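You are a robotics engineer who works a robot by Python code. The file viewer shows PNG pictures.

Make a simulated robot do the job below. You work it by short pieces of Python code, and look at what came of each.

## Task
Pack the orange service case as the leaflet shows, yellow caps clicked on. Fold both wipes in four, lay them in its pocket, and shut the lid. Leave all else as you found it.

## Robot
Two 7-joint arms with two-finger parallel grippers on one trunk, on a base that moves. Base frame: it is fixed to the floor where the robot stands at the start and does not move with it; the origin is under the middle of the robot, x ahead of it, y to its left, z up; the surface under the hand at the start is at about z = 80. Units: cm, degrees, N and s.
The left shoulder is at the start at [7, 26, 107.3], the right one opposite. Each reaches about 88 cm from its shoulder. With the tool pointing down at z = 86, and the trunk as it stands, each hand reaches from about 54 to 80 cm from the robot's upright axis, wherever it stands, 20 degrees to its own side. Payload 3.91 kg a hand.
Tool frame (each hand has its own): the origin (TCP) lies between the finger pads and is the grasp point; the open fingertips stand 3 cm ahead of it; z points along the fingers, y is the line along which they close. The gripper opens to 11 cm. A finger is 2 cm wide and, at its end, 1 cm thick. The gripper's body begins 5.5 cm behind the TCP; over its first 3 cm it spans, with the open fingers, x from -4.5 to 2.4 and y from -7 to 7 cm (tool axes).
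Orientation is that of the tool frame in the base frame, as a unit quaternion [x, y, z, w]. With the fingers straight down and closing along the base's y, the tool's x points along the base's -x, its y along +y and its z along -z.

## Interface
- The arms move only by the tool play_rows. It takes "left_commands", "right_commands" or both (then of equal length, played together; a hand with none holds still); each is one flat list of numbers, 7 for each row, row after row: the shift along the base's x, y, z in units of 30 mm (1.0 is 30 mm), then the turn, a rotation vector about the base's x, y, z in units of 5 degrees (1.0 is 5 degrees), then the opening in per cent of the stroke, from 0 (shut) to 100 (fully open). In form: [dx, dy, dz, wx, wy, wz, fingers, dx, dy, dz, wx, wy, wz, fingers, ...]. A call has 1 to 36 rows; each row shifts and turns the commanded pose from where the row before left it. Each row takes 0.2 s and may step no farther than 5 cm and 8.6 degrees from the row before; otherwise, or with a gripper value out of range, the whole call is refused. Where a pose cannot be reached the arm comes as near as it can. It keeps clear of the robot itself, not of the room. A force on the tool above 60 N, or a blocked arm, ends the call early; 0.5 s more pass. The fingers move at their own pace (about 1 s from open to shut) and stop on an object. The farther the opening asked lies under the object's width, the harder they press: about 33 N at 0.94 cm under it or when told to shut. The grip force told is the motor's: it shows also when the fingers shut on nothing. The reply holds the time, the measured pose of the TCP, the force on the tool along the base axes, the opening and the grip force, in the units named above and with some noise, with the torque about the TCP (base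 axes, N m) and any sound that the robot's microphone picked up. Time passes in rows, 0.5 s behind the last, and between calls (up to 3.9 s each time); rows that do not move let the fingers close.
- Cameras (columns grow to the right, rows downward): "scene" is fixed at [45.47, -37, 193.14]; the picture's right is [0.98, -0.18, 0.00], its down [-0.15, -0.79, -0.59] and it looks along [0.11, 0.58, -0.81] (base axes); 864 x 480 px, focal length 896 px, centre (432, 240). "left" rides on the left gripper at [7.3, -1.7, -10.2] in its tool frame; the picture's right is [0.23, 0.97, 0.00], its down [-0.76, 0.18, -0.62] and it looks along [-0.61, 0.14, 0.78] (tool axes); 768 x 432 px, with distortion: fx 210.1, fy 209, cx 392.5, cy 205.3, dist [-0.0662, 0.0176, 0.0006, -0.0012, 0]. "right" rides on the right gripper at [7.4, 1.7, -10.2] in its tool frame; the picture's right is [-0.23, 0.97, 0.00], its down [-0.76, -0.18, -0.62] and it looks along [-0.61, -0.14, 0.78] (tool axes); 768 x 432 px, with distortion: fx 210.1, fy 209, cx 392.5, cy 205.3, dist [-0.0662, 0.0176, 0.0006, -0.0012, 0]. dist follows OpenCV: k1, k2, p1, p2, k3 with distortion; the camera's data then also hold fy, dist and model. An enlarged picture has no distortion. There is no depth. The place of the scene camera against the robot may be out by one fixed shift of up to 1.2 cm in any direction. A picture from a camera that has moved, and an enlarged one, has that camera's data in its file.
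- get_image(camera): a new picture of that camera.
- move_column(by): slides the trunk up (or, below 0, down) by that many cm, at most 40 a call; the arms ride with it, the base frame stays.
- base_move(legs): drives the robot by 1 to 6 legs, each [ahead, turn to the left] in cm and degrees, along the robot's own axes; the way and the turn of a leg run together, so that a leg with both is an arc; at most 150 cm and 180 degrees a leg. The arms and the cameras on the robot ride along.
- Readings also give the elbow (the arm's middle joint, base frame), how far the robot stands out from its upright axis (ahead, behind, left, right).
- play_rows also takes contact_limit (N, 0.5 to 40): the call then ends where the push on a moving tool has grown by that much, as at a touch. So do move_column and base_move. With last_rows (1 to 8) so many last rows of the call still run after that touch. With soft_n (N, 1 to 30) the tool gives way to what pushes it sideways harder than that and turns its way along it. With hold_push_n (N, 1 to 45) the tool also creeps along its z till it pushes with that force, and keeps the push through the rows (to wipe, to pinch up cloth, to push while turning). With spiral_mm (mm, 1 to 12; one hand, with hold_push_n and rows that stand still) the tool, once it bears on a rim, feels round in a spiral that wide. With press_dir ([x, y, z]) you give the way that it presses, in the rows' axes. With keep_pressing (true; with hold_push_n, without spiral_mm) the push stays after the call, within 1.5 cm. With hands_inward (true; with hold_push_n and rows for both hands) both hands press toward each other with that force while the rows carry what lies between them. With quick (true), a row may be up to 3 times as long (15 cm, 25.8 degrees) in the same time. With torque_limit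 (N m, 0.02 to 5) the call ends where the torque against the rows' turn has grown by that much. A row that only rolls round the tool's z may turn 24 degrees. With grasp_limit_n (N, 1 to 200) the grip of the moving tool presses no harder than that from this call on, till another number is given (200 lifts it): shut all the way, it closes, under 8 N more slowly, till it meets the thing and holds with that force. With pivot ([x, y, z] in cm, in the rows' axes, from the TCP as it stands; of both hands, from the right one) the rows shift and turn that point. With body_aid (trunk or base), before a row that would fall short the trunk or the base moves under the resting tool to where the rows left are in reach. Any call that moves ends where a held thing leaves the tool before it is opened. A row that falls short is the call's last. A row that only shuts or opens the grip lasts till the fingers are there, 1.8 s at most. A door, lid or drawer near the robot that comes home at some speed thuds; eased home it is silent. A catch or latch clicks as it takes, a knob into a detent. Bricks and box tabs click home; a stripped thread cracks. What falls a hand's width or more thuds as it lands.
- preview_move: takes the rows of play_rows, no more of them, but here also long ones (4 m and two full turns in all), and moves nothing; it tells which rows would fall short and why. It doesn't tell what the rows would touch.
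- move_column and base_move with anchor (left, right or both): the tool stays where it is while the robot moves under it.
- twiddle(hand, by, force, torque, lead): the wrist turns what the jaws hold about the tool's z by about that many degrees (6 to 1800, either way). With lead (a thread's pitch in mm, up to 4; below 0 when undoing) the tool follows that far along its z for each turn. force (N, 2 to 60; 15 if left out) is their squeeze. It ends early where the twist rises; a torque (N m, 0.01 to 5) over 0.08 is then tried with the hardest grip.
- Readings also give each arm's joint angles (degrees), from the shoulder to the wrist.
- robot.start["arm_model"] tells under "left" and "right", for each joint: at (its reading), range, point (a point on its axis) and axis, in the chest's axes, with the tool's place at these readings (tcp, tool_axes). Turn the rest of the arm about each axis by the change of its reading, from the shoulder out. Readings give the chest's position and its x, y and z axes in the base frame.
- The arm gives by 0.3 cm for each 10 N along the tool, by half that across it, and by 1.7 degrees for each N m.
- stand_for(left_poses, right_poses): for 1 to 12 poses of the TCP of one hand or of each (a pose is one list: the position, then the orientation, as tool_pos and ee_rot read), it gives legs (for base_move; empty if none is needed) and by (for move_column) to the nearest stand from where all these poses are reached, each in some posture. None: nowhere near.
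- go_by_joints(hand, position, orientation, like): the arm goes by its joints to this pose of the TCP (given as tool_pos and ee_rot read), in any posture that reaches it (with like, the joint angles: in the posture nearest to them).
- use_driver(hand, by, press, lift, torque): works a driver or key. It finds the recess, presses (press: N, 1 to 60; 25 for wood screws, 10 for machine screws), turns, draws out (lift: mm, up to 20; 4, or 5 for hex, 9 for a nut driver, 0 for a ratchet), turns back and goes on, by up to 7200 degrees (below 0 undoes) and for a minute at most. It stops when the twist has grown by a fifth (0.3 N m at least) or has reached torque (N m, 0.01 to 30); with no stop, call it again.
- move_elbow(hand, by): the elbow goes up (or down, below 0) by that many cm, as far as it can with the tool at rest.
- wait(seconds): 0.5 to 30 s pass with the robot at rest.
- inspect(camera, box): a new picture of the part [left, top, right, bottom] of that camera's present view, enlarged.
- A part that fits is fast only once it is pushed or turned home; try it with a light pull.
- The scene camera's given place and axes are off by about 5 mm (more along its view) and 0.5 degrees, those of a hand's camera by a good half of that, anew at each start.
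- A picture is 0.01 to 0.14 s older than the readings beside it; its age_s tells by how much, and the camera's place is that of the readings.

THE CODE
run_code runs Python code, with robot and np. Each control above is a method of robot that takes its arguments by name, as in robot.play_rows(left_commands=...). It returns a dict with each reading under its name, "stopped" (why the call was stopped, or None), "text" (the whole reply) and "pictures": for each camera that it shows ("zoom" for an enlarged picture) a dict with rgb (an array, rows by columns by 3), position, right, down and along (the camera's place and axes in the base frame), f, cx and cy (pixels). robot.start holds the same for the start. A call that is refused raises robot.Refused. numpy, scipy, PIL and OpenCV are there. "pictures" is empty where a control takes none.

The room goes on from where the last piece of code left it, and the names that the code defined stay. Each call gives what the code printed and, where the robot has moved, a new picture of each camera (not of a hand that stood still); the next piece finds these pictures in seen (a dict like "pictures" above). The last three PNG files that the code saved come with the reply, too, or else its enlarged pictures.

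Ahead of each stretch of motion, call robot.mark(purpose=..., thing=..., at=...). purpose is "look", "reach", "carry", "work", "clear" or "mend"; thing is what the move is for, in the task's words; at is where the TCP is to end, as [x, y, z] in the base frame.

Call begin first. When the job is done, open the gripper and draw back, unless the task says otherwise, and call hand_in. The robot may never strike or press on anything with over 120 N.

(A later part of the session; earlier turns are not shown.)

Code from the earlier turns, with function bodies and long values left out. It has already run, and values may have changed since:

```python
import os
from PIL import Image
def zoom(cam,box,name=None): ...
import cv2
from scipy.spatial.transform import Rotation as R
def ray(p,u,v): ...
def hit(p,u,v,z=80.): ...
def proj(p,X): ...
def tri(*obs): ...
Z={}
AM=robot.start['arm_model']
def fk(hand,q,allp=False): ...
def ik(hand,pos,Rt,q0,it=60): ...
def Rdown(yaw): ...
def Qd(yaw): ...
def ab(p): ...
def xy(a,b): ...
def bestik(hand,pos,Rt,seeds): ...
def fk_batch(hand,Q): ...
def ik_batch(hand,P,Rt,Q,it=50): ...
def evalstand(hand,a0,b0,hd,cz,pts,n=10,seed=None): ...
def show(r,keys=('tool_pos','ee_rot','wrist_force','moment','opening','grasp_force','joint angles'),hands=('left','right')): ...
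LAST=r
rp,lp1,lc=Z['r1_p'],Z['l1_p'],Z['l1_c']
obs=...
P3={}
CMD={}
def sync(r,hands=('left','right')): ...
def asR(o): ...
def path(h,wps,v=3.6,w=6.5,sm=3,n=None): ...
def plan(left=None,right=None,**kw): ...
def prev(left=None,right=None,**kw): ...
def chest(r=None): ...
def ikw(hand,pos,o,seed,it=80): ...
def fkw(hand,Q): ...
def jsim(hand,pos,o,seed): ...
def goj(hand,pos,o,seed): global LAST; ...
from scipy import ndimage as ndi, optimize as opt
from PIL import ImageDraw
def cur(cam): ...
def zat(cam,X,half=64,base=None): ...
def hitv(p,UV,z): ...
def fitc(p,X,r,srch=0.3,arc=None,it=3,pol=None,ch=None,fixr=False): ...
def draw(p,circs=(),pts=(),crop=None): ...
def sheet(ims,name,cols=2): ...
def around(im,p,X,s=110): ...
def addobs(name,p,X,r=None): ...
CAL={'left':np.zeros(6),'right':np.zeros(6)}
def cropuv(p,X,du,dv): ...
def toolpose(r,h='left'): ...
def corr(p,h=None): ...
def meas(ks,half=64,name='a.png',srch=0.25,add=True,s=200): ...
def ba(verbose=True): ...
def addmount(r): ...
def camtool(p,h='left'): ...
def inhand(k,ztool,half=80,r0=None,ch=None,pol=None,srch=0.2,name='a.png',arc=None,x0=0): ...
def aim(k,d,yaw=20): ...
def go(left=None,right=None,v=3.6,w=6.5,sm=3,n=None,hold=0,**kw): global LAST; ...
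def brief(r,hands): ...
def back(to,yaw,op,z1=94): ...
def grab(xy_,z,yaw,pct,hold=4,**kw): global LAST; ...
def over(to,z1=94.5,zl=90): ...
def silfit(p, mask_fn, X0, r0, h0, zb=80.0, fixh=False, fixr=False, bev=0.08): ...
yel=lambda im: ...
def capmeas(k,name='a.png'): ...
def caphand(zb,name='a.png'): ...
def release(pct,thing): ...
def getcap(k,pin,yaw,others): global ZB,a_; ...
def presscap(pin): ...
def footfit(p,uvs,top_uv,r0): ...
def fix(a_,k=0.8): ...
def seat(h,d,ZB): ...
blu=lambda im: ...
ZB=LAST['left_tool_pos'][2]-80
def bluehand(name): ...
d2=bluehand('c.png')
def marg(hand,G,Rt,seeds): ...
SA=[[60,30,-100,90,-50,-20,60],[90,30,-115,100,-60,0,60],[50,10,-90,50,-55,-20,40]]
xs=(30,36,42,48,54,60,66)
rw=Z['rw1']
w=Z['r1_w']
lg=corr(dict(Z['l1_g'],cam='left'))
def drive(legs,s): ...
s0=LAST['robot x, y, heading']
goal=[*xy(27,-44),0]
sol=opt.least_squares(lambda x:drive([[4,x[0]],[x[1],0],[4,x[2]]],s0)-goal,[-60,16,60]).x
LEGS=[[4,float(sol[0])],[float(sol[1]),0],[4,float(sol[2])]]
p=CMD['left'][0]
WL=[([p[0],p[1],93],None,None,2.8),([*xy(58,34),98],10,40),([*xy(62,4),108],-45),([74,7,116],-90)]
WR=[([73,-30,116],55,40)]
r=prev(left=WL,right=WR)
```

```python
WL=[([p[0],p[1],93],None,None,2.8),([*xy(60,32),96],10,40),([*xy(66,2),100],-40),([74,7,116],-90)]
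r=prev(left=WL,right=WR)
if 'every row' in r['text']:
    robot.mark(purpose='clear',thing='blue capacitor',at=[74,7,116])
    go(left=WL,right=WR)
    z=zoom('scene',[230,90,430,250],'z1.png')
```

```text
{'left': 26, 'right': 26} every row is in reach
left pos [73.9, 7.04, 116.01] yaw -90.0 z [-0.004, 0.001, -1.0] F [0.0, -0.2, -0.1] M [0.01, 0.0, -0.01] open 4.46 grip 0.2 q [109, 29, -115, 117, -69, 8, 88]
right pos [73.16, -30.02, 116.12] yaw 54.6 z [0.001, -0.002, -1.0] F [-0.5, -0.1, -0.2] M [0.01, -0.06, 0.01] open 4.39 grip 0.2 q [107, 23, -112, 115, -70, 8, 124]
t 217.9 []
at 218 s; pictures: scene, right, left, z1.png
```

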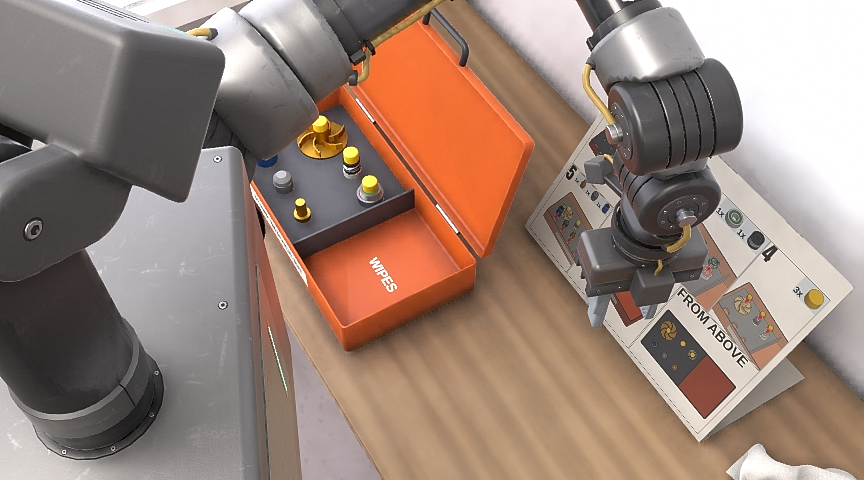

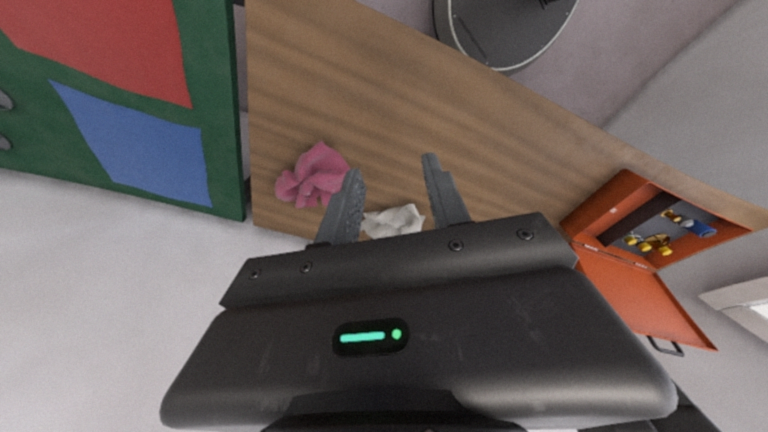

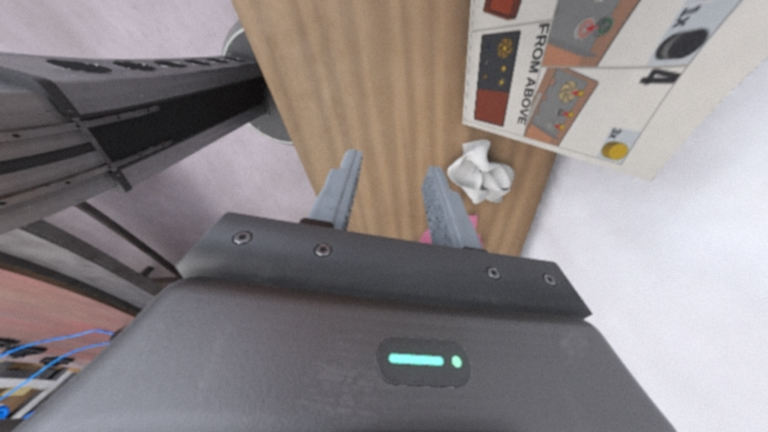

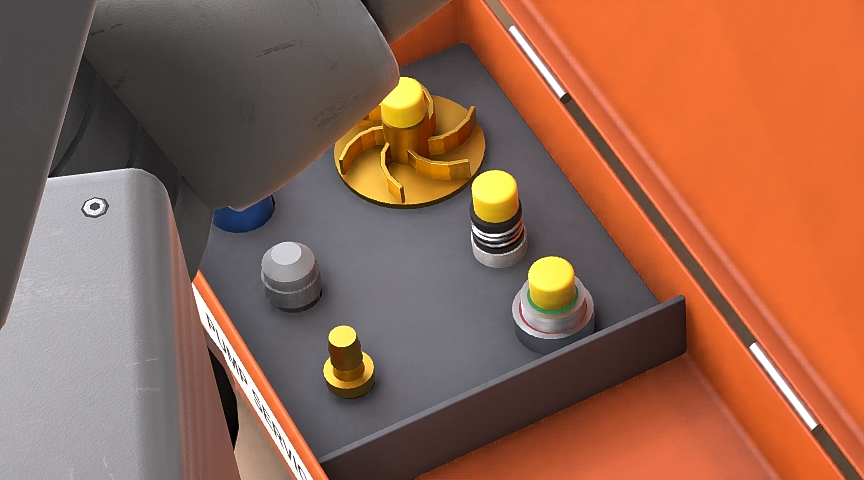

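```python
Ln=corr(seen['left'],'left'); c0=np.array(LAST['chest position'])
for uv in ((0,55),(120,55),(250,57),(0,235),(140,175),(262,110),(50,80),(128,188),(85,122),(130,122),(150,97),(170,150)):
    o,d=ray(Ln,*uv); h=d[:2]/np.linalg.norm(d[:2]); v=c0[:2]-o[:2]; s=v@h
    print(uv,'passes axis at',round(float(h[0]*v[1]-h[1]*v[0]),1),'z there',round(o[2]+d[2]/np.linalg.norm(d[:2])*s,1), 'dir',h)
Z['lw2']=zoom('left',[430,125,540,215],'z1.png'); Z['lw2']['cam']='left'
Z['rp2']=zoom('right',[260,130,440,250],'z2.png'); Z['rp2']['cam']='right'
z=zoom('right',[400,0,620,110],'z3.png')
```

```text
(0, 55) passes axis at 14.2 z there 92.6 dir [-0.97 -0.25]
(120, 55) passes axis at 15.1 z there 80.1 dir [-0.97 -0.23]
(250, 57) passes axis at 13.7 z there 37.9 dir [-0.97 -0.26]
(0, 235) passes axis at -3.4 z there 108.1 dir [-0.83 -0.56]
(140, 175) passes axis at -3.5 z there 92.4 dir [-0.83 -0.56]
(262, 110) passes axis at -3.1 z there 44.3 dir [-0.83 -0.55]
(50, 80) passes axis at 11.8 z there 90.7 dir [-0.96 -0.3 ]
(128, 188) passes axis at -4.4 z there 95.7 dir [-0.82 -0.57]
(85, 122) passes axis at 6.4 z there 91.4 dir [-0.92 -0.4 ]
(130, 122) passes axis at 5.0 z there 85.8 dir [-0.91 -0.42]
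(150, 97) passes axis at 8.2 z there 79.1 dir [-0.93 -0.36]
(170, 150) passes axis at -1.9 z there 83.8 dir [-0.85 -0.53]
at 218 s; pictures: z1.png, z2.png, z3.png
```

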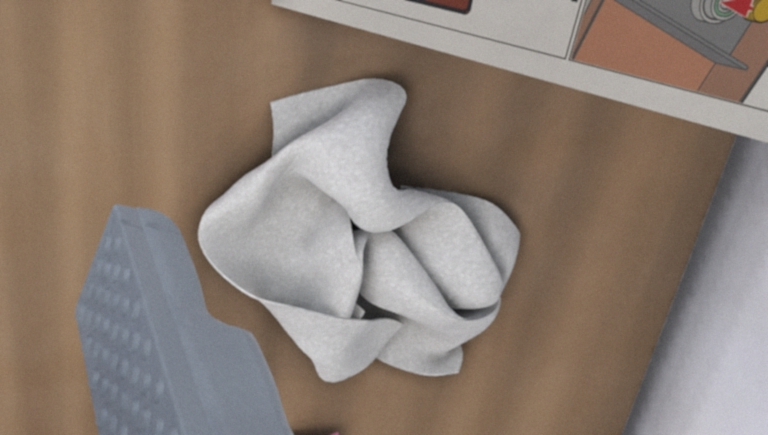

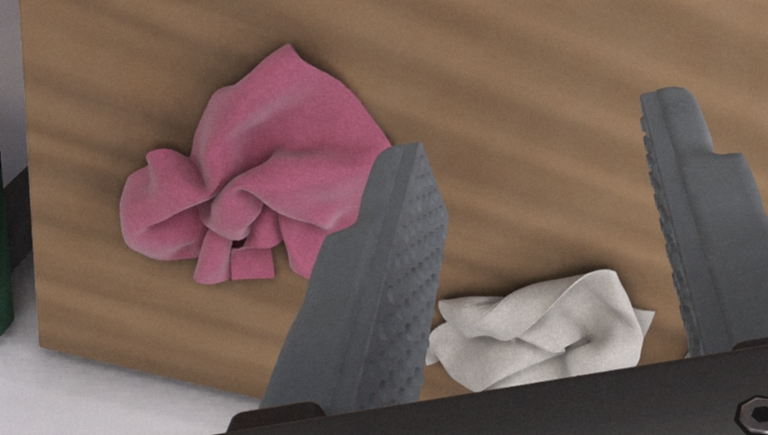

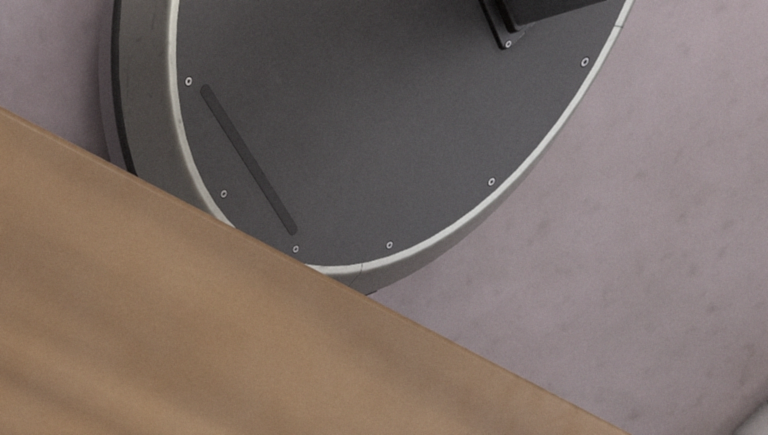

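```python
def basemove(legs=None,by=None,**kw):
    global LAST
    c0,R0=chest()
    if legs is not None: r=robot.base_move(legs=legs,**kw)
    else: r=robot.move_column(by=by,**kw)
    LAST=r
    for h in ('left','right'):
        T=R.from_quat(r[h+'_ee_rot']); CMD[h][0]=np.array(r[h+'_tool_pos'],float); CMD[h][1]=T
    brief(r,['left','right']); print(r['robot x, y, heading'],r['chest position']); return r
robot.mark(purpose='reach',thing='pink wipe',at=[88,-12,100])
basemove(legs=LEGS); basemove(by=-16)
```

```text
left pos [86.94, -11.16, 116.09] yaw -88.5 z [-0.004, 0.001, -1.0] F [-0.1, -0.3, 0.1] M [0.03, -0.02, -0.01] open 4.46 grip 0.0 q [109, 29, -115, 117, -69, 8, 88]
right pos [87.15, -48.17, 116.1] yaw 56.5 z [0.002, 0.001, -1.0] F [-0.2, 0.0, 0.0] M [0.0, -0.03, 0.01] open 4.39 grip 0.0 q [107, 23, -111, 115, -70, 8, 124]
t 225.2 []
[39.96, -31.75, -0.2] [40.29, -31.83, 140.41]
left pos [86.91, -11.1, 100.11] yaw -88.5 z [-0.004, 0.001, -1.0] F [0.0, -0.3, 0.1] M [0.04, -0.01, -0.01] open 4.46 grip 0.2 q [109, 29, -115, 117, -69, 8, 88]
right pos [87.11, -48.16, 100.15] yaw 56.5 z [0.002, 0.001, -1.0] F [-0.3, 0.1, 0.1] M [-0.01, -0.02, 0.01] open 4.39 grip 0.0 q [107, 23, -111, 115, -70, 8, 124]
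t 227.9 []
[39.96, -31.75, -0.2] [40.27, -31.77, 124.5]
at 228 s; pictures: scene, right, left
```

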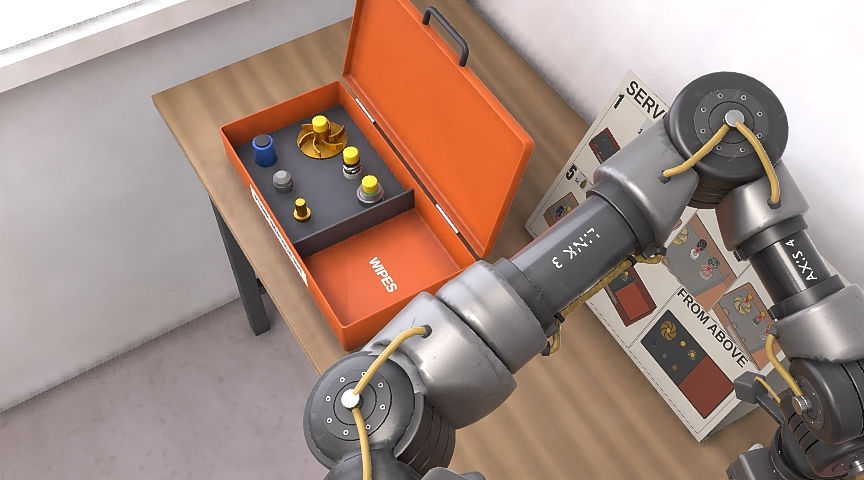

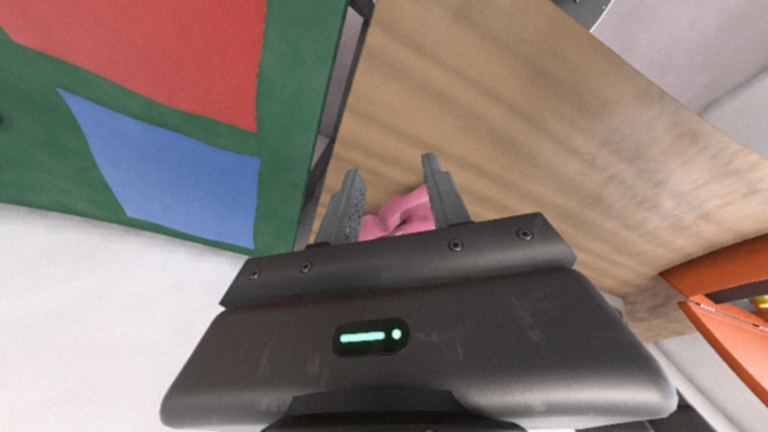

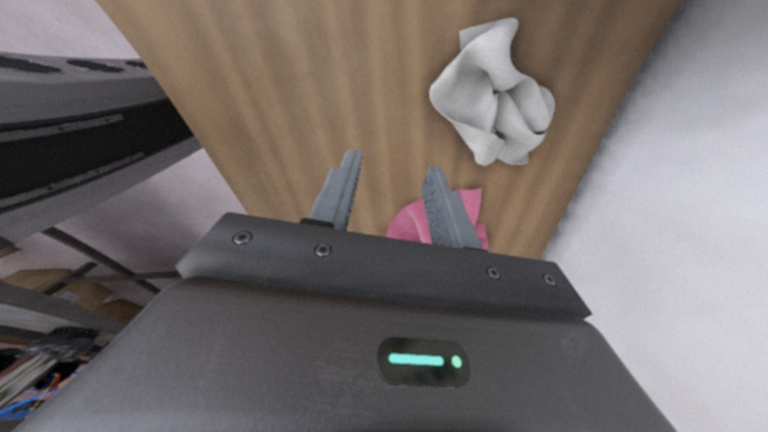

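```python
def ortho(p,x0,x1,y0,y1,z=80.2,ppc=20,grid=2,marks=()):
    # picture up = +x, picture left = +y
    xs=np.arange(x1,x0,-1/ppc); ys=np.arange(y1,y0,-1/ppc); Yg,Xg=np.meshgrid(ys,xs)
    P=np.c_[Xg.ravel(),Yg.ravel(),np.full(Xg.size,z)]; uv=proj(p,P); dep=(P-p['position'])@p['along']
    uv[dep<1]=-99
    im=cv2.remap(p['rgb'],uv[:,0].reshape(Xg.shape).astype('f'),uv[:,1].reshape(Xg.shape).astype('f'),cv2.INTER_CUBIC)
    I=Image.fromarray(im); d=ImageDraw.Draw(I)
    for x in np.arange(np.ceil(x0/grid)*grid,x1,grid):
        d.text((1,(x1-x)*ppc-5),'%g'%x,fill=(255,255,0))
        for y in np.arange(np.ceil(y0/grid)*grid,y1,grid):
            u,v=(y1-y)*ppc,(x1-x)*ppc; d.ellipse([u-1,v-1,u+1,v+1],fill=(0,255,255))
    for y in np.arange(np.ceil(y0/grid)*grid,y1,grid): d.text(((y1-y)*ppc-8,1),'%g'%y,fill=(255,255,0))
    for m in marks:
        u,v=(y1-m[1])*ppc,(x1-m[0])*ppc; d.line([u-6,v,u+6,v],fill=(0,255,0),width=2); d.line([u,v-6,u,v+6],fill=(0,255,0),width=2)
    return I
addmount(LAST)
ZR=zoom('right',[320,135,480,225],'z1.png'); ZR['cam']='right'
Z['lw3']=zoom('left',[410,10,580,175],'z2.png'); Z['lw3']['cam']='left'
Ln=corr(seen['left'],'left'); print('pk2',hit(Ln,482,188,80.2),'w1',hit(Ln,459.5,32,80.2))
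t,T=camtool(ZR,'right'); op=LAST['right_opening']
print(proj(ZR,[t+T@np.array([x*0.95,s*(op/2+0.09),2.96]) for x in (1,-1) for s in (-1,1)]))
```

```text
pk2 [104.85 -19.45  80.2 ] w1 [92.06 -0.84 80.2 ]
[[177.11 164.66]
 [482.86  99.54]
 [216.32 267.91]
 [500.61 212.09]]
at 228 s; pictures: z1.png, z2.png
```

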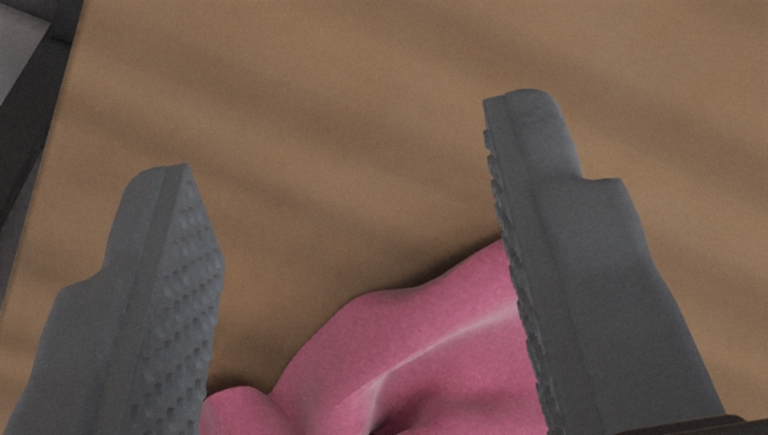

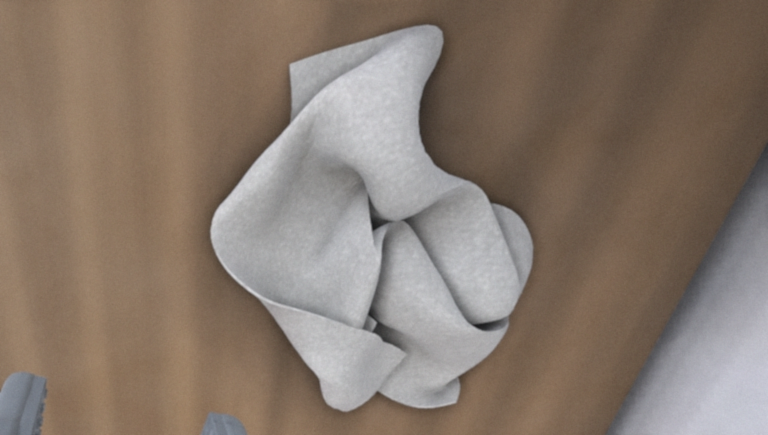

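```python
RO=[(rp,obs[k][0],P3[k]) for k in ('red','white','seal','green','imp')]+[(rp,obs['grey'][0],np.array([82.76,3.84,84.41])),(rp,obs['brass'][0],np.array([86.67,-2.51,85.01])),(rp,obs['capc'][0],P3['capc'])]
RO+=[(ZR,uv,t+T@np.array([x*0.95,s*(op/2+0.09),2.96])) for uv,x,s in (((186,163),1,-1),((484,99),1,1),((225,264),-1,-1))]
def f(x):
    CAL['right']=x; out=[x[:3]/0.3,x[3:]/0.3]
    for p,uv,X in RO:
        o,d=ray(corr(p,'right'),*uv); v=X-o; out.append((v-d*(v@d))/np.hypot(0.05,0.001*np.linalg.norm(v)))
    return np.concatenate(out)
s=opt.least_squares(f,np.zeros(6),loss='soft_l1'); CAL['right']=s.x; print(s.x,np.sqrt(np.mean(s.fun**2)))
wv=corr(Z['r1_w'],'right'); rp2=corr(Z['rp2']); lg=corr(dict(Z['l1_g'],cam='left'))
sheet([ortho(wv,88,113,-43,-15),ortho(rp2,88,113,-43,-15),ortho(lg,88,113,-43,-15)],'a.png',3)
print(tri((wv,138,205),(rp2,290,44),(lg,384,85)),tri((wv,362,290),(lg,588,219)))
```

```text
[-0.17  0.06 -0.41 -0.14  0.35  0.02] 0.6770221894740724
(array([ 91.5 , -35.03,  80.76]), [0.08133830435408594, 0.2254594848839081, 0.14463605254560774]) (array([104.52, -18.63,  80.78]), [0.0010760729276918346, 0.0010760729276680355])
at 228 s; pictures: a.png
```

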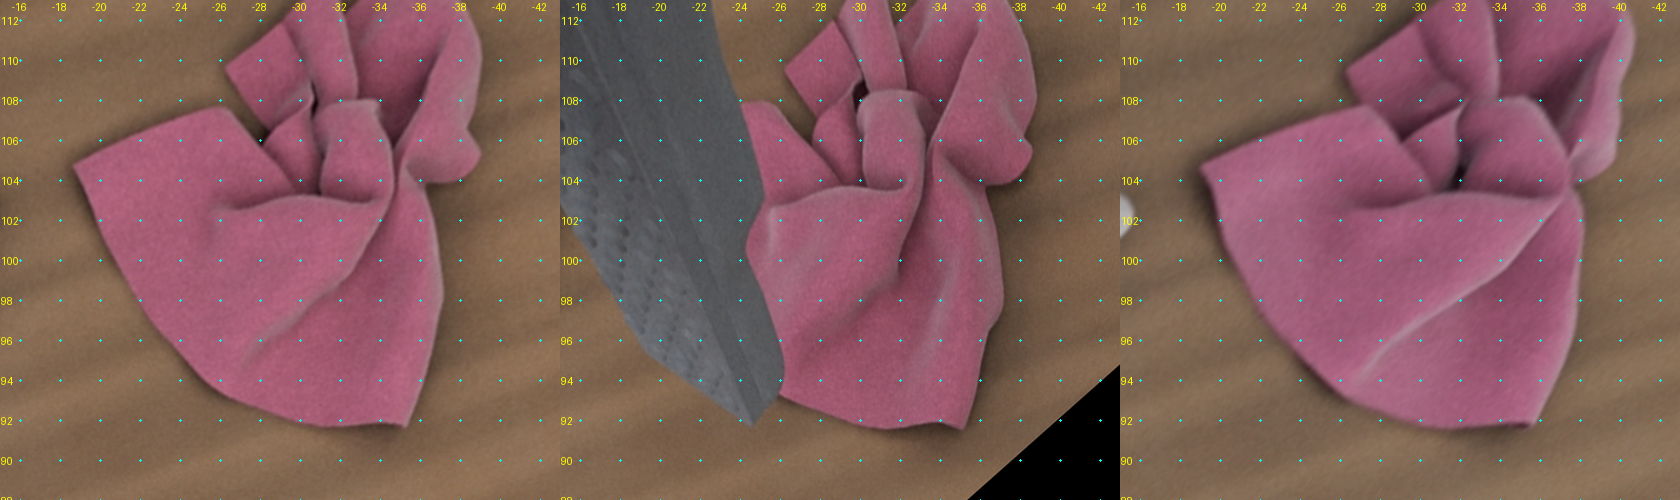

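```python
WL=[([102.5,-21,94],-145,30),([104.4,-22.4,88],-156,None,2)]
WR=[([93.5,-36,94],80,30),([94.5,-34.2,88],82,None,2)]
r=prev(left=WL+[([104.4,-22.4,82.8],)],right=WR+[([94.5,-34.2,82.8],)])
if 'every row' in r['text']:
    robot.mark(purpose='reach',thing='pink wipe',at=[104.4,-22.4,83])
    go(left=WL,right=WR)
    def both(XL,XR,half=110):
        a=corr(zat('left',XL,half)); b=corr(zat('right',XR,half)); return a,b
    def fingerpts(c,yaw,op):
        T=Rdown(yaw); return [np.array([*c[:2],0])+T@np.array([x,s*(op/2+k),0]) for x in (-1,1) for s in (-1,1) for k in (0,1)]
    a,b=both([104.4,-22.4,80.3],[94.5,-34.2,80.3])
    sheet([ortho(a,97,111,-29,-15,ppc=36,z=80.4,grid=1,marks=fingerpts([104.4,-22.4],-156,3.3)),ortho(b,87,101,-41,-27,ppc=36,z=80.6,grid=1,marks=fingerpts([94.5,-34.2],82,3.3))],'a.png')
    sheet([Image.fromarray(a['rgb']),Image.fromarray(b['rgb'])],'b.png')
```

```text
{'left': 16, 'right': 16} every row is in reach
left pos [104.38, -22.45, 87.98] yaw -155.8 z [-0.004, 0.001, -1.0] F [-0.1, -0.1, 0.1] M [0.01, -0.02, 0.0] open 3.46 grip 0.0 q [91, -4, -128, 50, -60, 25, -6]
right pos [94.53, -34.2, 87.97] yaw 81.9 z [-0.003, 0.0, -1.0] F [-0.4, 0.0, 0.0] M [-0.01, -0.04, 0.01] open 3.4 grip 0.0 q [93, -3, -120, 76, -61, 10, 89]
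t 231.3 []
at 231 s; pictures: scene, right, left, a.png, b.png
```

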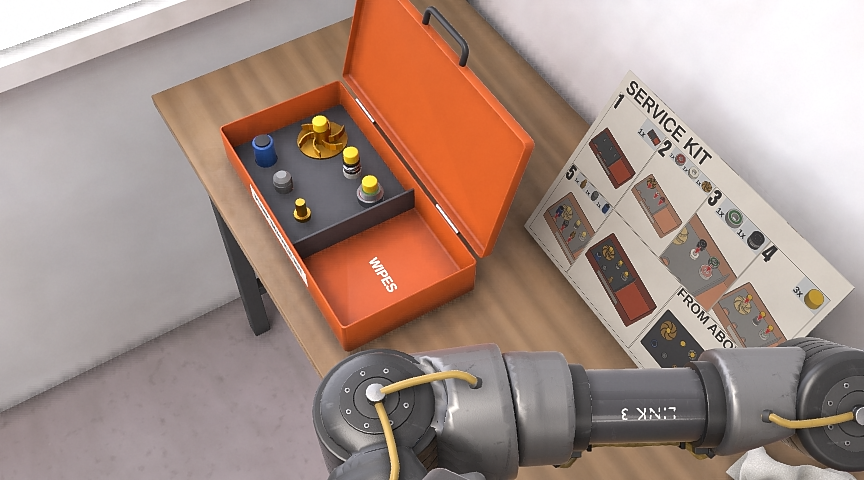

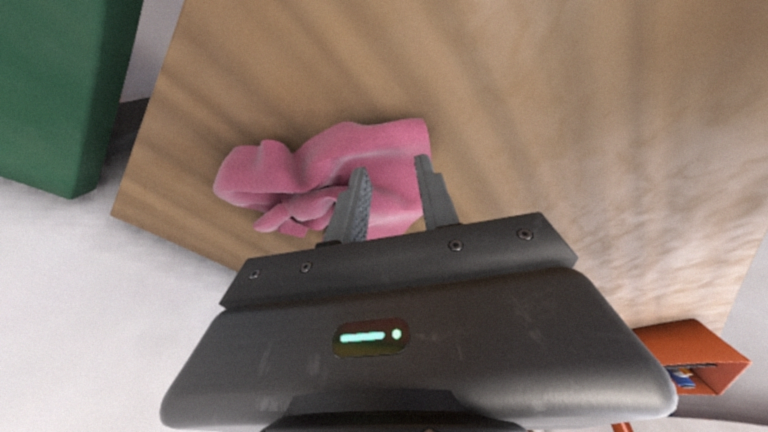

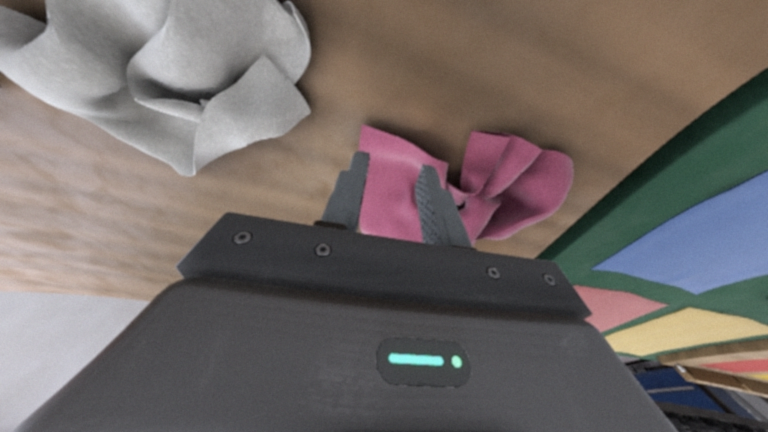

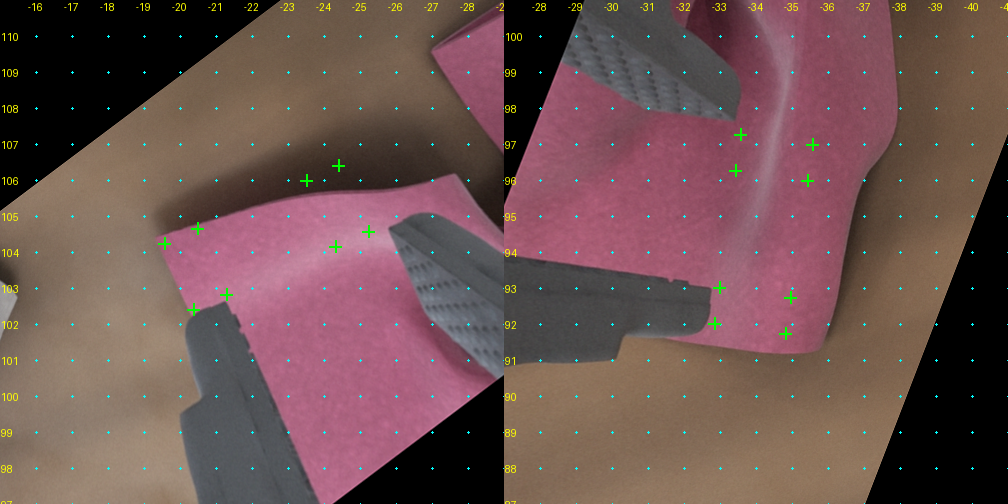

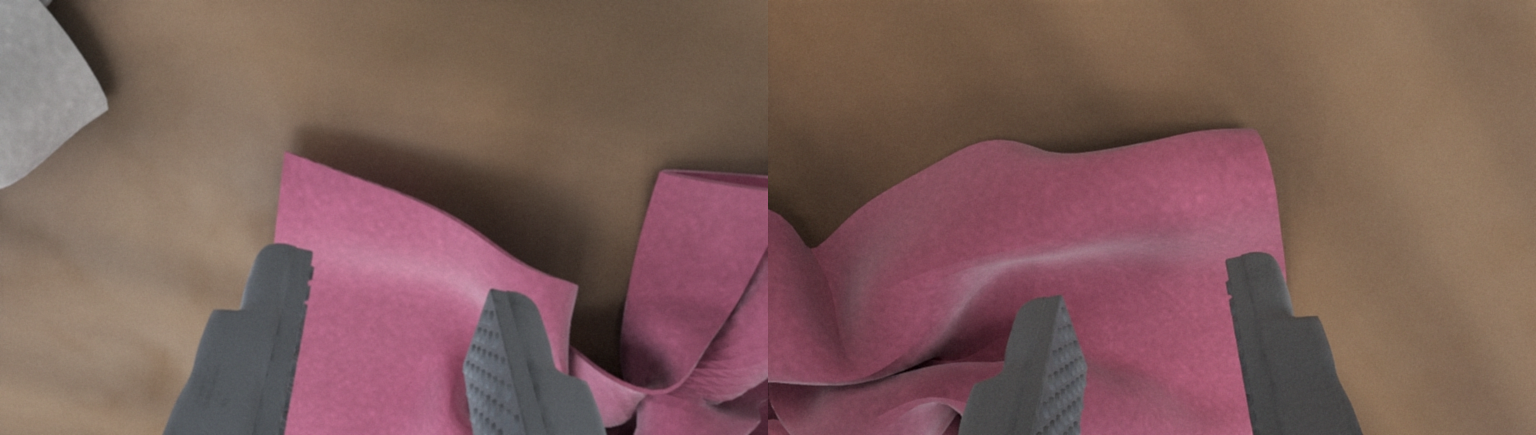

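```python
print(sorted(os.listdir('pics'))[:30])
z1=corr(zat('right',[94,-36,80.5],45)); Image.fromarray(np.clip(z1['rgb']*1.4,0,255).astype('uint8')).save('a.png')
z2=corr(zat('left',[105,-23,81],60)); Image.fromarray(z2['rgb']).save('b.png')
```

```text
['000_left.json', '000_left.png', '000_right.json', '000_right.png', '000_scene.json', '000_scene.png', '001_left.json', '001_left.png', '001_right.json', '001_right.png', '001_scene.json', '001_scene.png', '002_zoom.json', '002_zoom.png', '003_zoom.json', '003_zoom.png', '004_zoom.json', '004_zoom.png', '005_zoom.json', '005_zoom.png', '006_zoom.json', '006_zoom.png', '007_zoom.json', '007_zoom.png', '008_zoom.json', '008_zoom.png', '009_zoom.json', '009_zoom.png', '010_zoom.json', '010_zoom.png']
at 231 s; pictures: a.png, b.png
```

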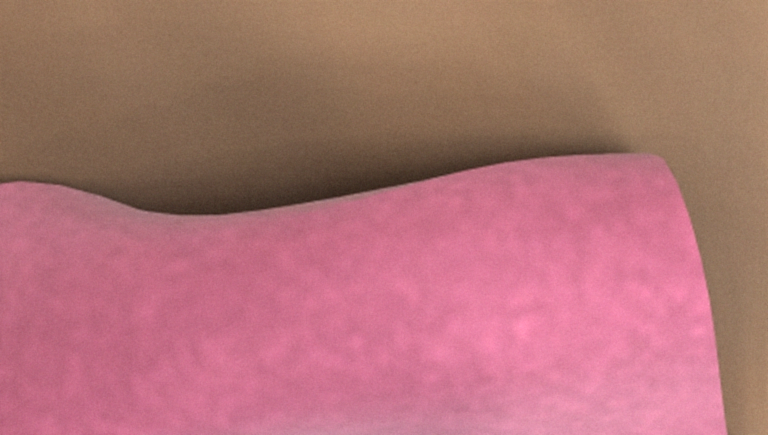

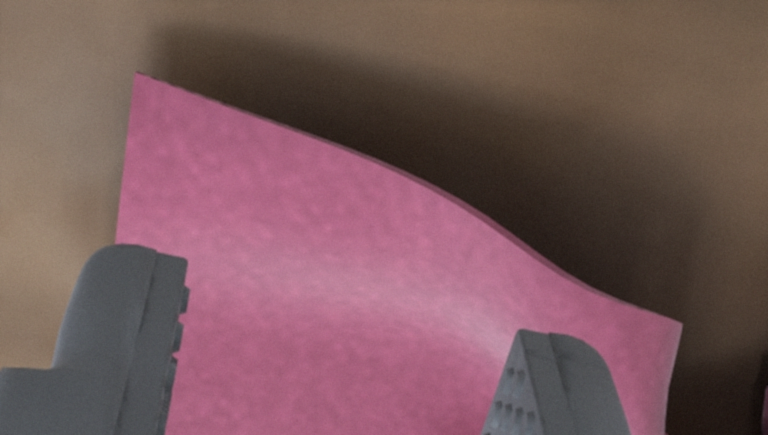

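```python
import json
def load(n):
    j=json.load(open('pics/%s.json'%n)); p={k:(np.array(v) if isinstance(v,list) else v) for k,v in j.items()}; p['rgb']=np.array(Image.open('pics/%s.png'%n).convert('RGB')); return p
for f_ in sorted(os.listdir('pics')):
    if f_.endswith('zoom.json') and int(f_[:3])<24:
        j=json.load(open('pics/'+f_)); print(f_,{k:j[k] for k in j if k in('f','cx','cy','position')})
```

```text
002_zoom.json {'position': [45.47, -37.0, 193.14], 'f': 1102.4, 'cx': 332.3, 'cy': 221.5}
003_zoom.json {'position': [45.47, -37.0, 193.14], 'f': 3070.9, 'cx': -322.3, 'cy': 480.0}
004_zoom.json {'position': [45.47, -37.0, 193.14], 'f': 2149.7, 'cx': -172.8, 'cy': 144.0}
005_zoom.json {'position': [45.47, -37.0, 193.14], 'f': 5374.2, 'cx': -1020.0, 'cy': 540.0}
006_zoom.json {'position': [45.47, -37.0, 193.14], 'f': 3582.8, 'cx': -740.0, 'cy': 200.0}
007_zoom.json {'position': [45.47, -37.0, 193.14], 'f': 3908.5, 'cx': -235.6, 'cy': 349.1}
008_zoom.json {'position': [45.47, -37.0, 193.14], 'f': 3908.5, 'cx': -1021.1, 'cy': -130.9}
009_zoom.json {'position': [45.47, -37.0, 193.14], 'f': 3070.9, 'cx': -469.7, 'cy': -171.4}
010_zoom.json {'position': [45.47, -37.0, 193.14], 'f': 4094.6, 'cx': -450.3, 'cy': 68.6}
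011_zoom.json {'position': [45.47, -37.0, 193.14], 'f': 1653.6, 'cx': 583.4, 'cy': 313.8}
012_zoom.json {'position': [45.47, -37.0, 193.14], 'f': 2345.1, 'cx': 110.0, 'cy': -148.4}
013_zoom.json {'position': [32.23, 47.73, 113.21], 'f': 372.6, 'cx': 854.5, 'cy': 200.0}
014_zoom.json {'position': [38.33, 3.84, 113.66], 'f': 447.4, 'cx': 948.8, 'cy': -52.4}
015_zoom.json {'position': [38.33, 3.84, 113.66], 'f': 534.5, 'cx': 196.4, 'cy': 287.3}
016_zoom.json {'position': [32.23, 47.73, 113.21], 'f': 709.3, 'cx': 1408.9, 'cy': -48.8}
017_zoom.json {'position': [45.47, -37.0, 193.14], 'f': 3793.5, 'cx': -965.6, 'cy': -536.5}
018_zoom.json {'position': [32.23, 47.73, 113.21], 'f': 369.1, 'cx': 377.3, 'cy': 303.8}
019_zoom.json {'position': [45.47, -37.0, 193.14], 'f': 1592.3, 'cx': 408.9, 'cy': 426.7}
020_zoom.json {'position': [38.33, 3.84, 113.66], 'f': 1052.6, 'cx': 1507.1, 'cy': -310.3}
021_zoom.json {'position': [32.23, 47.73, 113.21], 'f': 931.7, 'cx': 1879.0, 'cy': -176.4}
022_zoom.json {'position': [32.23, 47.73, 113.21], 'f': 1065.0, 'cx': 1652.9, 'cy': -130.4}
023_zoom.json {'position': [45.47, -37.0, 193.14], 'f': 4299.3, 'cx': 825.6, 'cy': 624.0}
at 231 s; pictures: none, as the robot has not moved
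```

```python
q=corr(dict(load('021_zoom'),cam='left'))
im=Image.fromarray(np.clip(q['rgb']*1.5,0,255).astype('uint8')).crop((90,0,290,110)).resize((1000,550),Image.BICUBIC); d_=ImageDraw.Draw(im)
o0=proj(q,[91.5,-35.2,80.9]); off=np.array([115,42])-o0; print(o0)
for dy in range(0,8):
    for z in (80.1,81.1):
        u,v=(proj(q,[91.5,-35.2+dy,z])+off-[90,0])*5; d_.ellipse([u-2,v-2,u+2,v+2],fill=(0,255,0) if z<81 else (0,255,255)); d_.text((u,v-14),str(dy),fill=(255,255,0))
im.save('a.png')
```

```text
[92.84 31.5 ]
at 231 s; pictures: a.png
```

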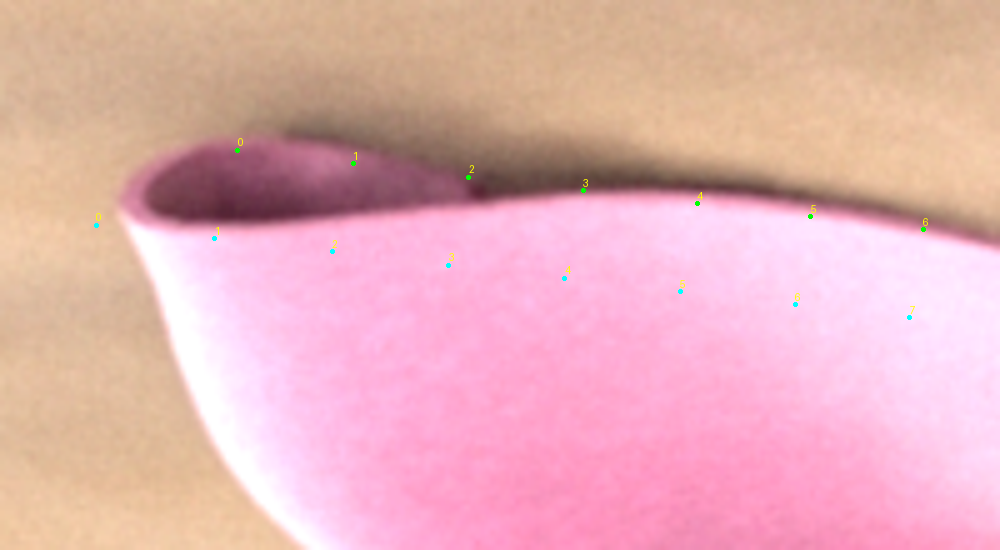

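```python
def pinch(hands,force=7,step=4.0,hold=2):
    global LAST
    seq={}
    n=max(int(np.ceil(CMD[h][2]/step)) for h in hands)
    for h in hands:
        g=CMD[h][2]; seq[h]=[g,g]+list(np.linspace(g,0,n+1)[1:])+[0]*hold
    r=robot.play_rows(**{h+'_commands':[float(x) for g in seq[h] for x in (0,0,0,0,0,0,g)] for h in hands},hold_push_n=force); LAST=r; addmount(r)
    for h in hands: CMD[h][2]=0.; CMD[h][0]=np.array([*CMD[h][0][:2],r[h+'_tool_pos'][2]])
    brief(r,hands); return r
go(left=[([104.35,-22.3,84.2],-156,None,1.5)],sm=2)
go(left=[([104.35,-22.3,82.7],-156)],v=0.3,sm=1,contact_limit=4)
pinch(['left'])
z2=corr(zat('left',[104.4,-22.4,81],70)); Image.fromarray(z2['rgb']).save('b.png')
```

```text
left pos [104.36, -22.34, 84.13] yaw -155.8 z [-0.004, 0.001, -1.0] F [-0.1, -0.1, 0.0] M [0.01, -0.02, 0.0] open 3.46 grip 0.1 q [86, -5, -128, 43, -60, 23, -10]
t 232.4 []
left pos [104.38, -22.33, 83.2] yaw -155.8 z [-0.004, 0.001, -1.0] F [0.2, -0.7, 1.2] M [0.08, 0.0, -0.01] open 3.37 grip 0.1 q [85, -6, -128, 41, -59, 24, -10]
t 234.0 ["stopped in row 5 (left hand): the force on the tool changed by as much as was asked; the commanded pose now lies on the row's line, as far along as the tool got"]
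left pos [104.37, -22.34, 83.17] yaw -155.9 z [0.007, -0.003, -1.0] F [0.9, -0.5, 6.6] M [0.07, -0.02, 0.0] open 0.23 grip 9.2 q [85, -5, -128, 42, -59, 22, -10]
t 242.5 []
at 243 s; pictures: scene, left, b.png
```

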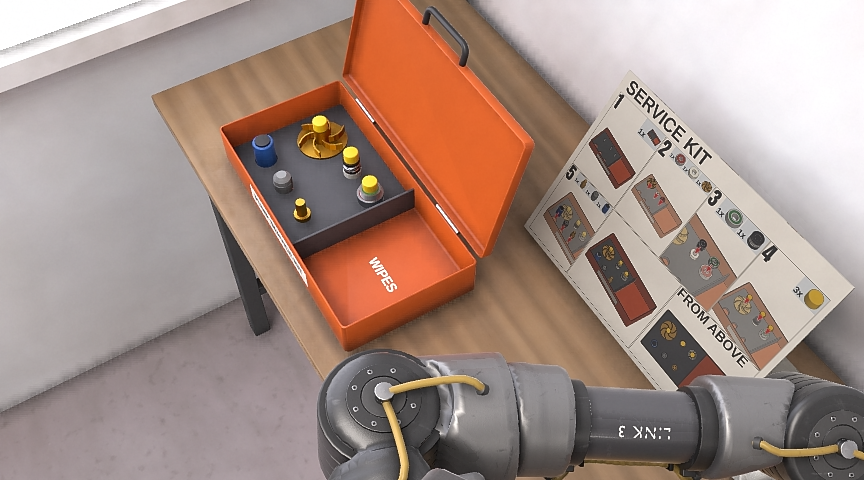

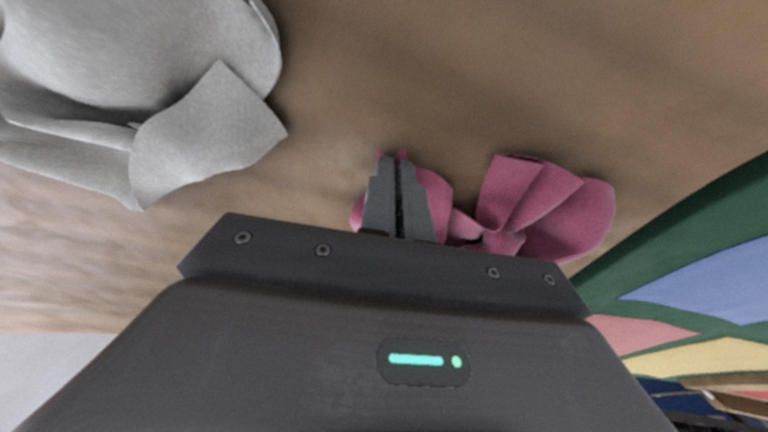

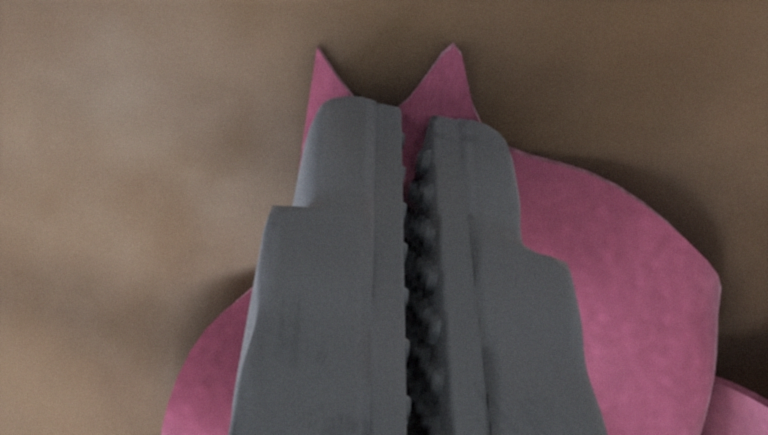

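```python
robot.mark(purpose='carry',thing='pink wipe',at=[99,-14,104])
WL=[([104,-21.5,90],-154,0,2.0),([99,-14,104],-135)]
if 'every row' in prev(left=WL)['text']: go(left=WL,v=2.5)
r=cur('right')['pictures']['right']; Image.fromarray(r['rgb']).save('a.png')
```

```text
{'left': 11} every row is in reach
left pos [99.02, -14.01, 103.58] yaw -135.0 z [0.003, 0.003, -1.0] F [0.3, -0.3, 0.0] M [0.04, 0.03, -0.02] open 0.23 grip 8.5 q [110, 17, -118, 85, -70, 21, 22]
t 245.6 []
at 246 s; pictures: scene, left, a.png
```

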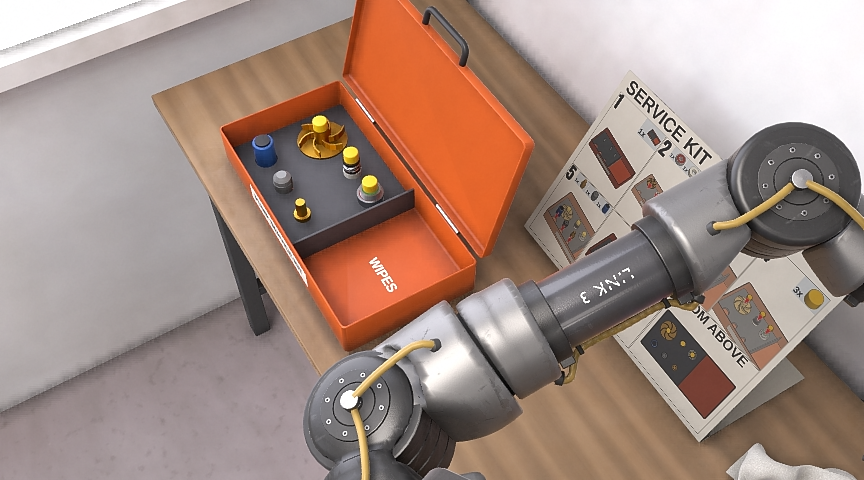

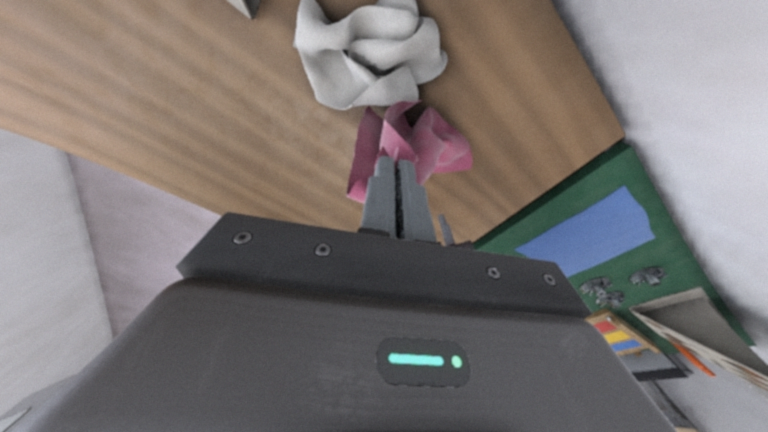

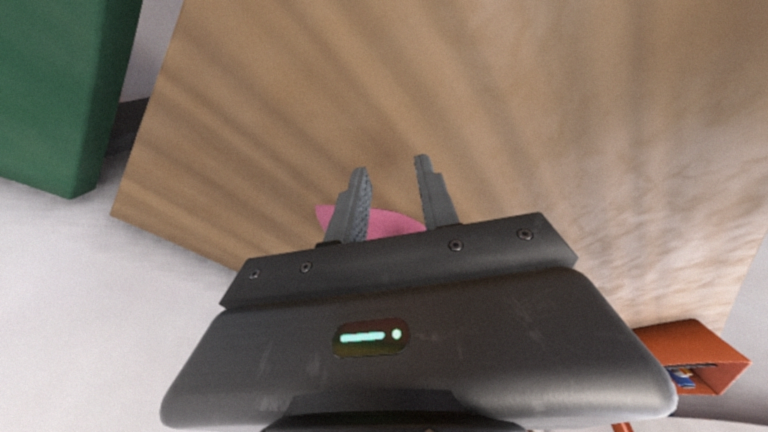

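```python
CMD['left'][0][2]=103.6
A1=zoom('left',[320,85,500,225],'z1.png'); A1['cam']='left'; A1=corr(A1)
B1=zoom('right',[290,170,470,260],'z2.png'); B1['cam']='right'; B1=corr(B1)
sheet([ortho(A1,86,114,-34,-10),ortho(B1,86,114,-34,-10)],'a.png')
```

```text
at 247 s; pictures: z1.png, z2.png, a.png
```

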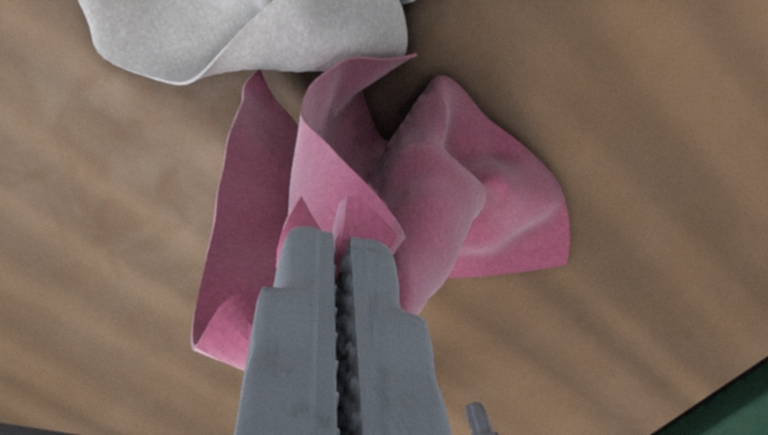

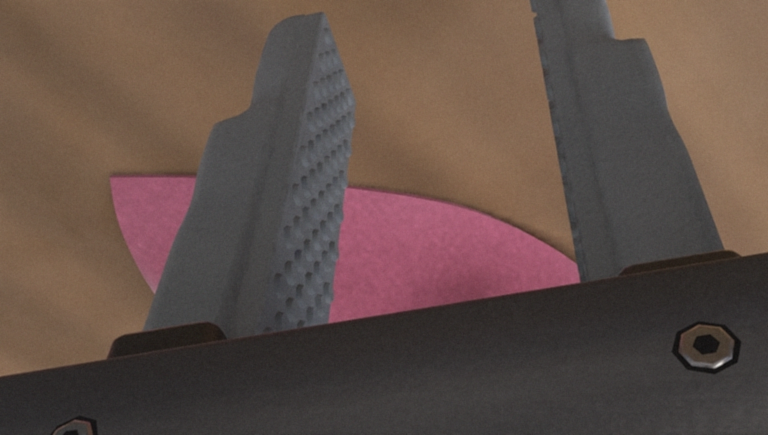

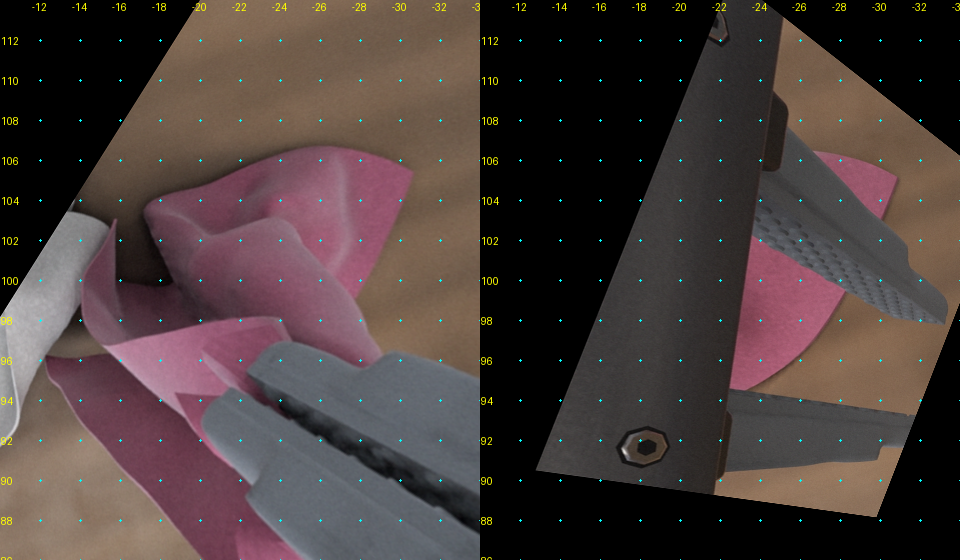

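```python
def Rt(yaw,tilt): return R.from_euler('z',yaw,degrees=True)*R.from_euler('y',-tilt,degrees=True)*asR(0)
print(Rt(90,60).as_matrix().round(2))
for pos in ([88,-28,95],[88,-40,95]):
  for ph in (0,30,60,90,120):
    out=[]
    for tl in (30,45,60,75):
        q,e,m=ikw('right',pos,Rt(ph,tl),LAST['right_joint angles']); out.append('%s e%.1f m%d'%(q.round(0).astype(int).tolist(),e,m))
    print(pos,ph,' | '.join(out))
for yaw in (-135,-90,-30,-230):
    q,e,m=ikw('left',[89,-20,123],yaw,LAST['left_joint angles']); print(yaw,q.round(0),round(e,2),round(m))
```

```text
[[-0.   -1.    0.  ]
 [-0.5   0.    0.87]
 [-0.87  0.   -0.5 ]]
[88, -28, 95] 0 [90, -10, -102, 104, -84, -32, 172] e11.6 m0 | [93, -19, -116, 109, -84, -44, 172] e18.1 m0 | [52, 5, -86, 113, -23, -109, 108] e0.0 m5 | [68, 0, -112, 110, -16, -114, 127] e0.0 m0
[88, -28, 95] 30 [93, 1, -105, 111, -69, -32, 167] e0.0 m4 | [85, 3, -103, 117, -72, -55, 169] e0.0 m3 | [77, 13, -110, 121, -24, -77, 122] e0.0 m22 | [97, -14, -146, 119, -26, -92, 172] e0.1 m0
[88, -28, 95] 60 [92, 10, -106, 110, -50, -22, 124] e0.0 m33 | [80, 20, -100, 116, -38, -35, 106] e0.0 m27 | [67, 28, -97, 118, -13, -38, 78] e0.0 m26 | [55, 30, -96, 116, 11, -28, 55] e0.0 m28
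[88, -28, 95] 90 [91, 13, -105, 102, -45, -1, 88] e0.0 m36 | [82, 22, -100, 105, -35, -2, 77] e0.0 m39 | [73, 28, -98, 104, -21, 3, 67] e0.0 m39 | [65, 30, -96, 101, -8, 12, 60] e0.0 m43
[88, -28, 95] 120 [93, 9, -109, 90, -47, 21, 57] e0.0 m31 | [87, 14, -105, 87, -40, 29, 51] e0.0 m37 | [80, 18, -103, 83, -33, 39, 48] e0.0 m40 | [73, 19, -101, 77, -24, 51, 48] e0.0 m41
[88, -40, 95] 0 [96, 6, -111, 122, -84, -32, 172] e12.7 m0 | [102, -9, -129, 127, -84, -46, 172] e21.7 m0 | [48, 23, -79, 128, -31, -105, 109] e0.0 m9 | [70, 17, -114, 125, -29, -114, 139] e0.0 m0
[88, -40, 95] 30 [97, 19, -113, 125, -59, -35, 160] e0.0 m12 | [89, 25, -111, 130, -53, -57, 150] e0.0 m13 | [46, 38, -85, 131, 12, -66, 57] e0.0 m12 | [30, 35, -81, 128, 43, -46, 21] e0.0 m15
[88, -40, 95] 60 [92, 30, -107, 121, -48, -20, 113] e0.0 m23 | [79, 40, -100, 124, -33, -28, 94] e0.0 m19 | [66, 47, -97, 124, -11, -25, 72] e0.0 m20 | [55, 49, -96, 120, 10, -14, 56] e0.0 m23
[88, -40, 95] 90 [92, 31, -106, 112, -46, 1, 79] e0.0 m32 | [83, 39, -101, 111, -35, 5, 69] e0.0 m32 | [74, 44, -99, 109, -22, 13, 61] e0.0 m35 | [66, 46, -97, 104, -9, 24, 57] e0.0 m40
[88, -40, 95] 120 [95, 25, -111, 100, -49, 22, 49] e0.0 m35 | [89, 30, -108, 95, -43, 33, 43] e0.0 m39 | [82, 32, -106, 89, -36, 46, 40] e0.0 m41 | [76, 32, -104, 82, -28, 59, 40] e0.0 m43
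-135 [ 142.   12. -122.  101.  -61.   46.   41.] 0.0 23
-90 [ 142.   12. -122.  101.  -61.   46.   86.] 0.0 23
-30 [ 141.   12. -121.  100.  -63.   46.  146.] 0.0 21
-230 [ 142.   12. -122.  101.  -61.   46.  -54.] 0.0 23
at 247 s; pictures: none, as the robot has not moved
```

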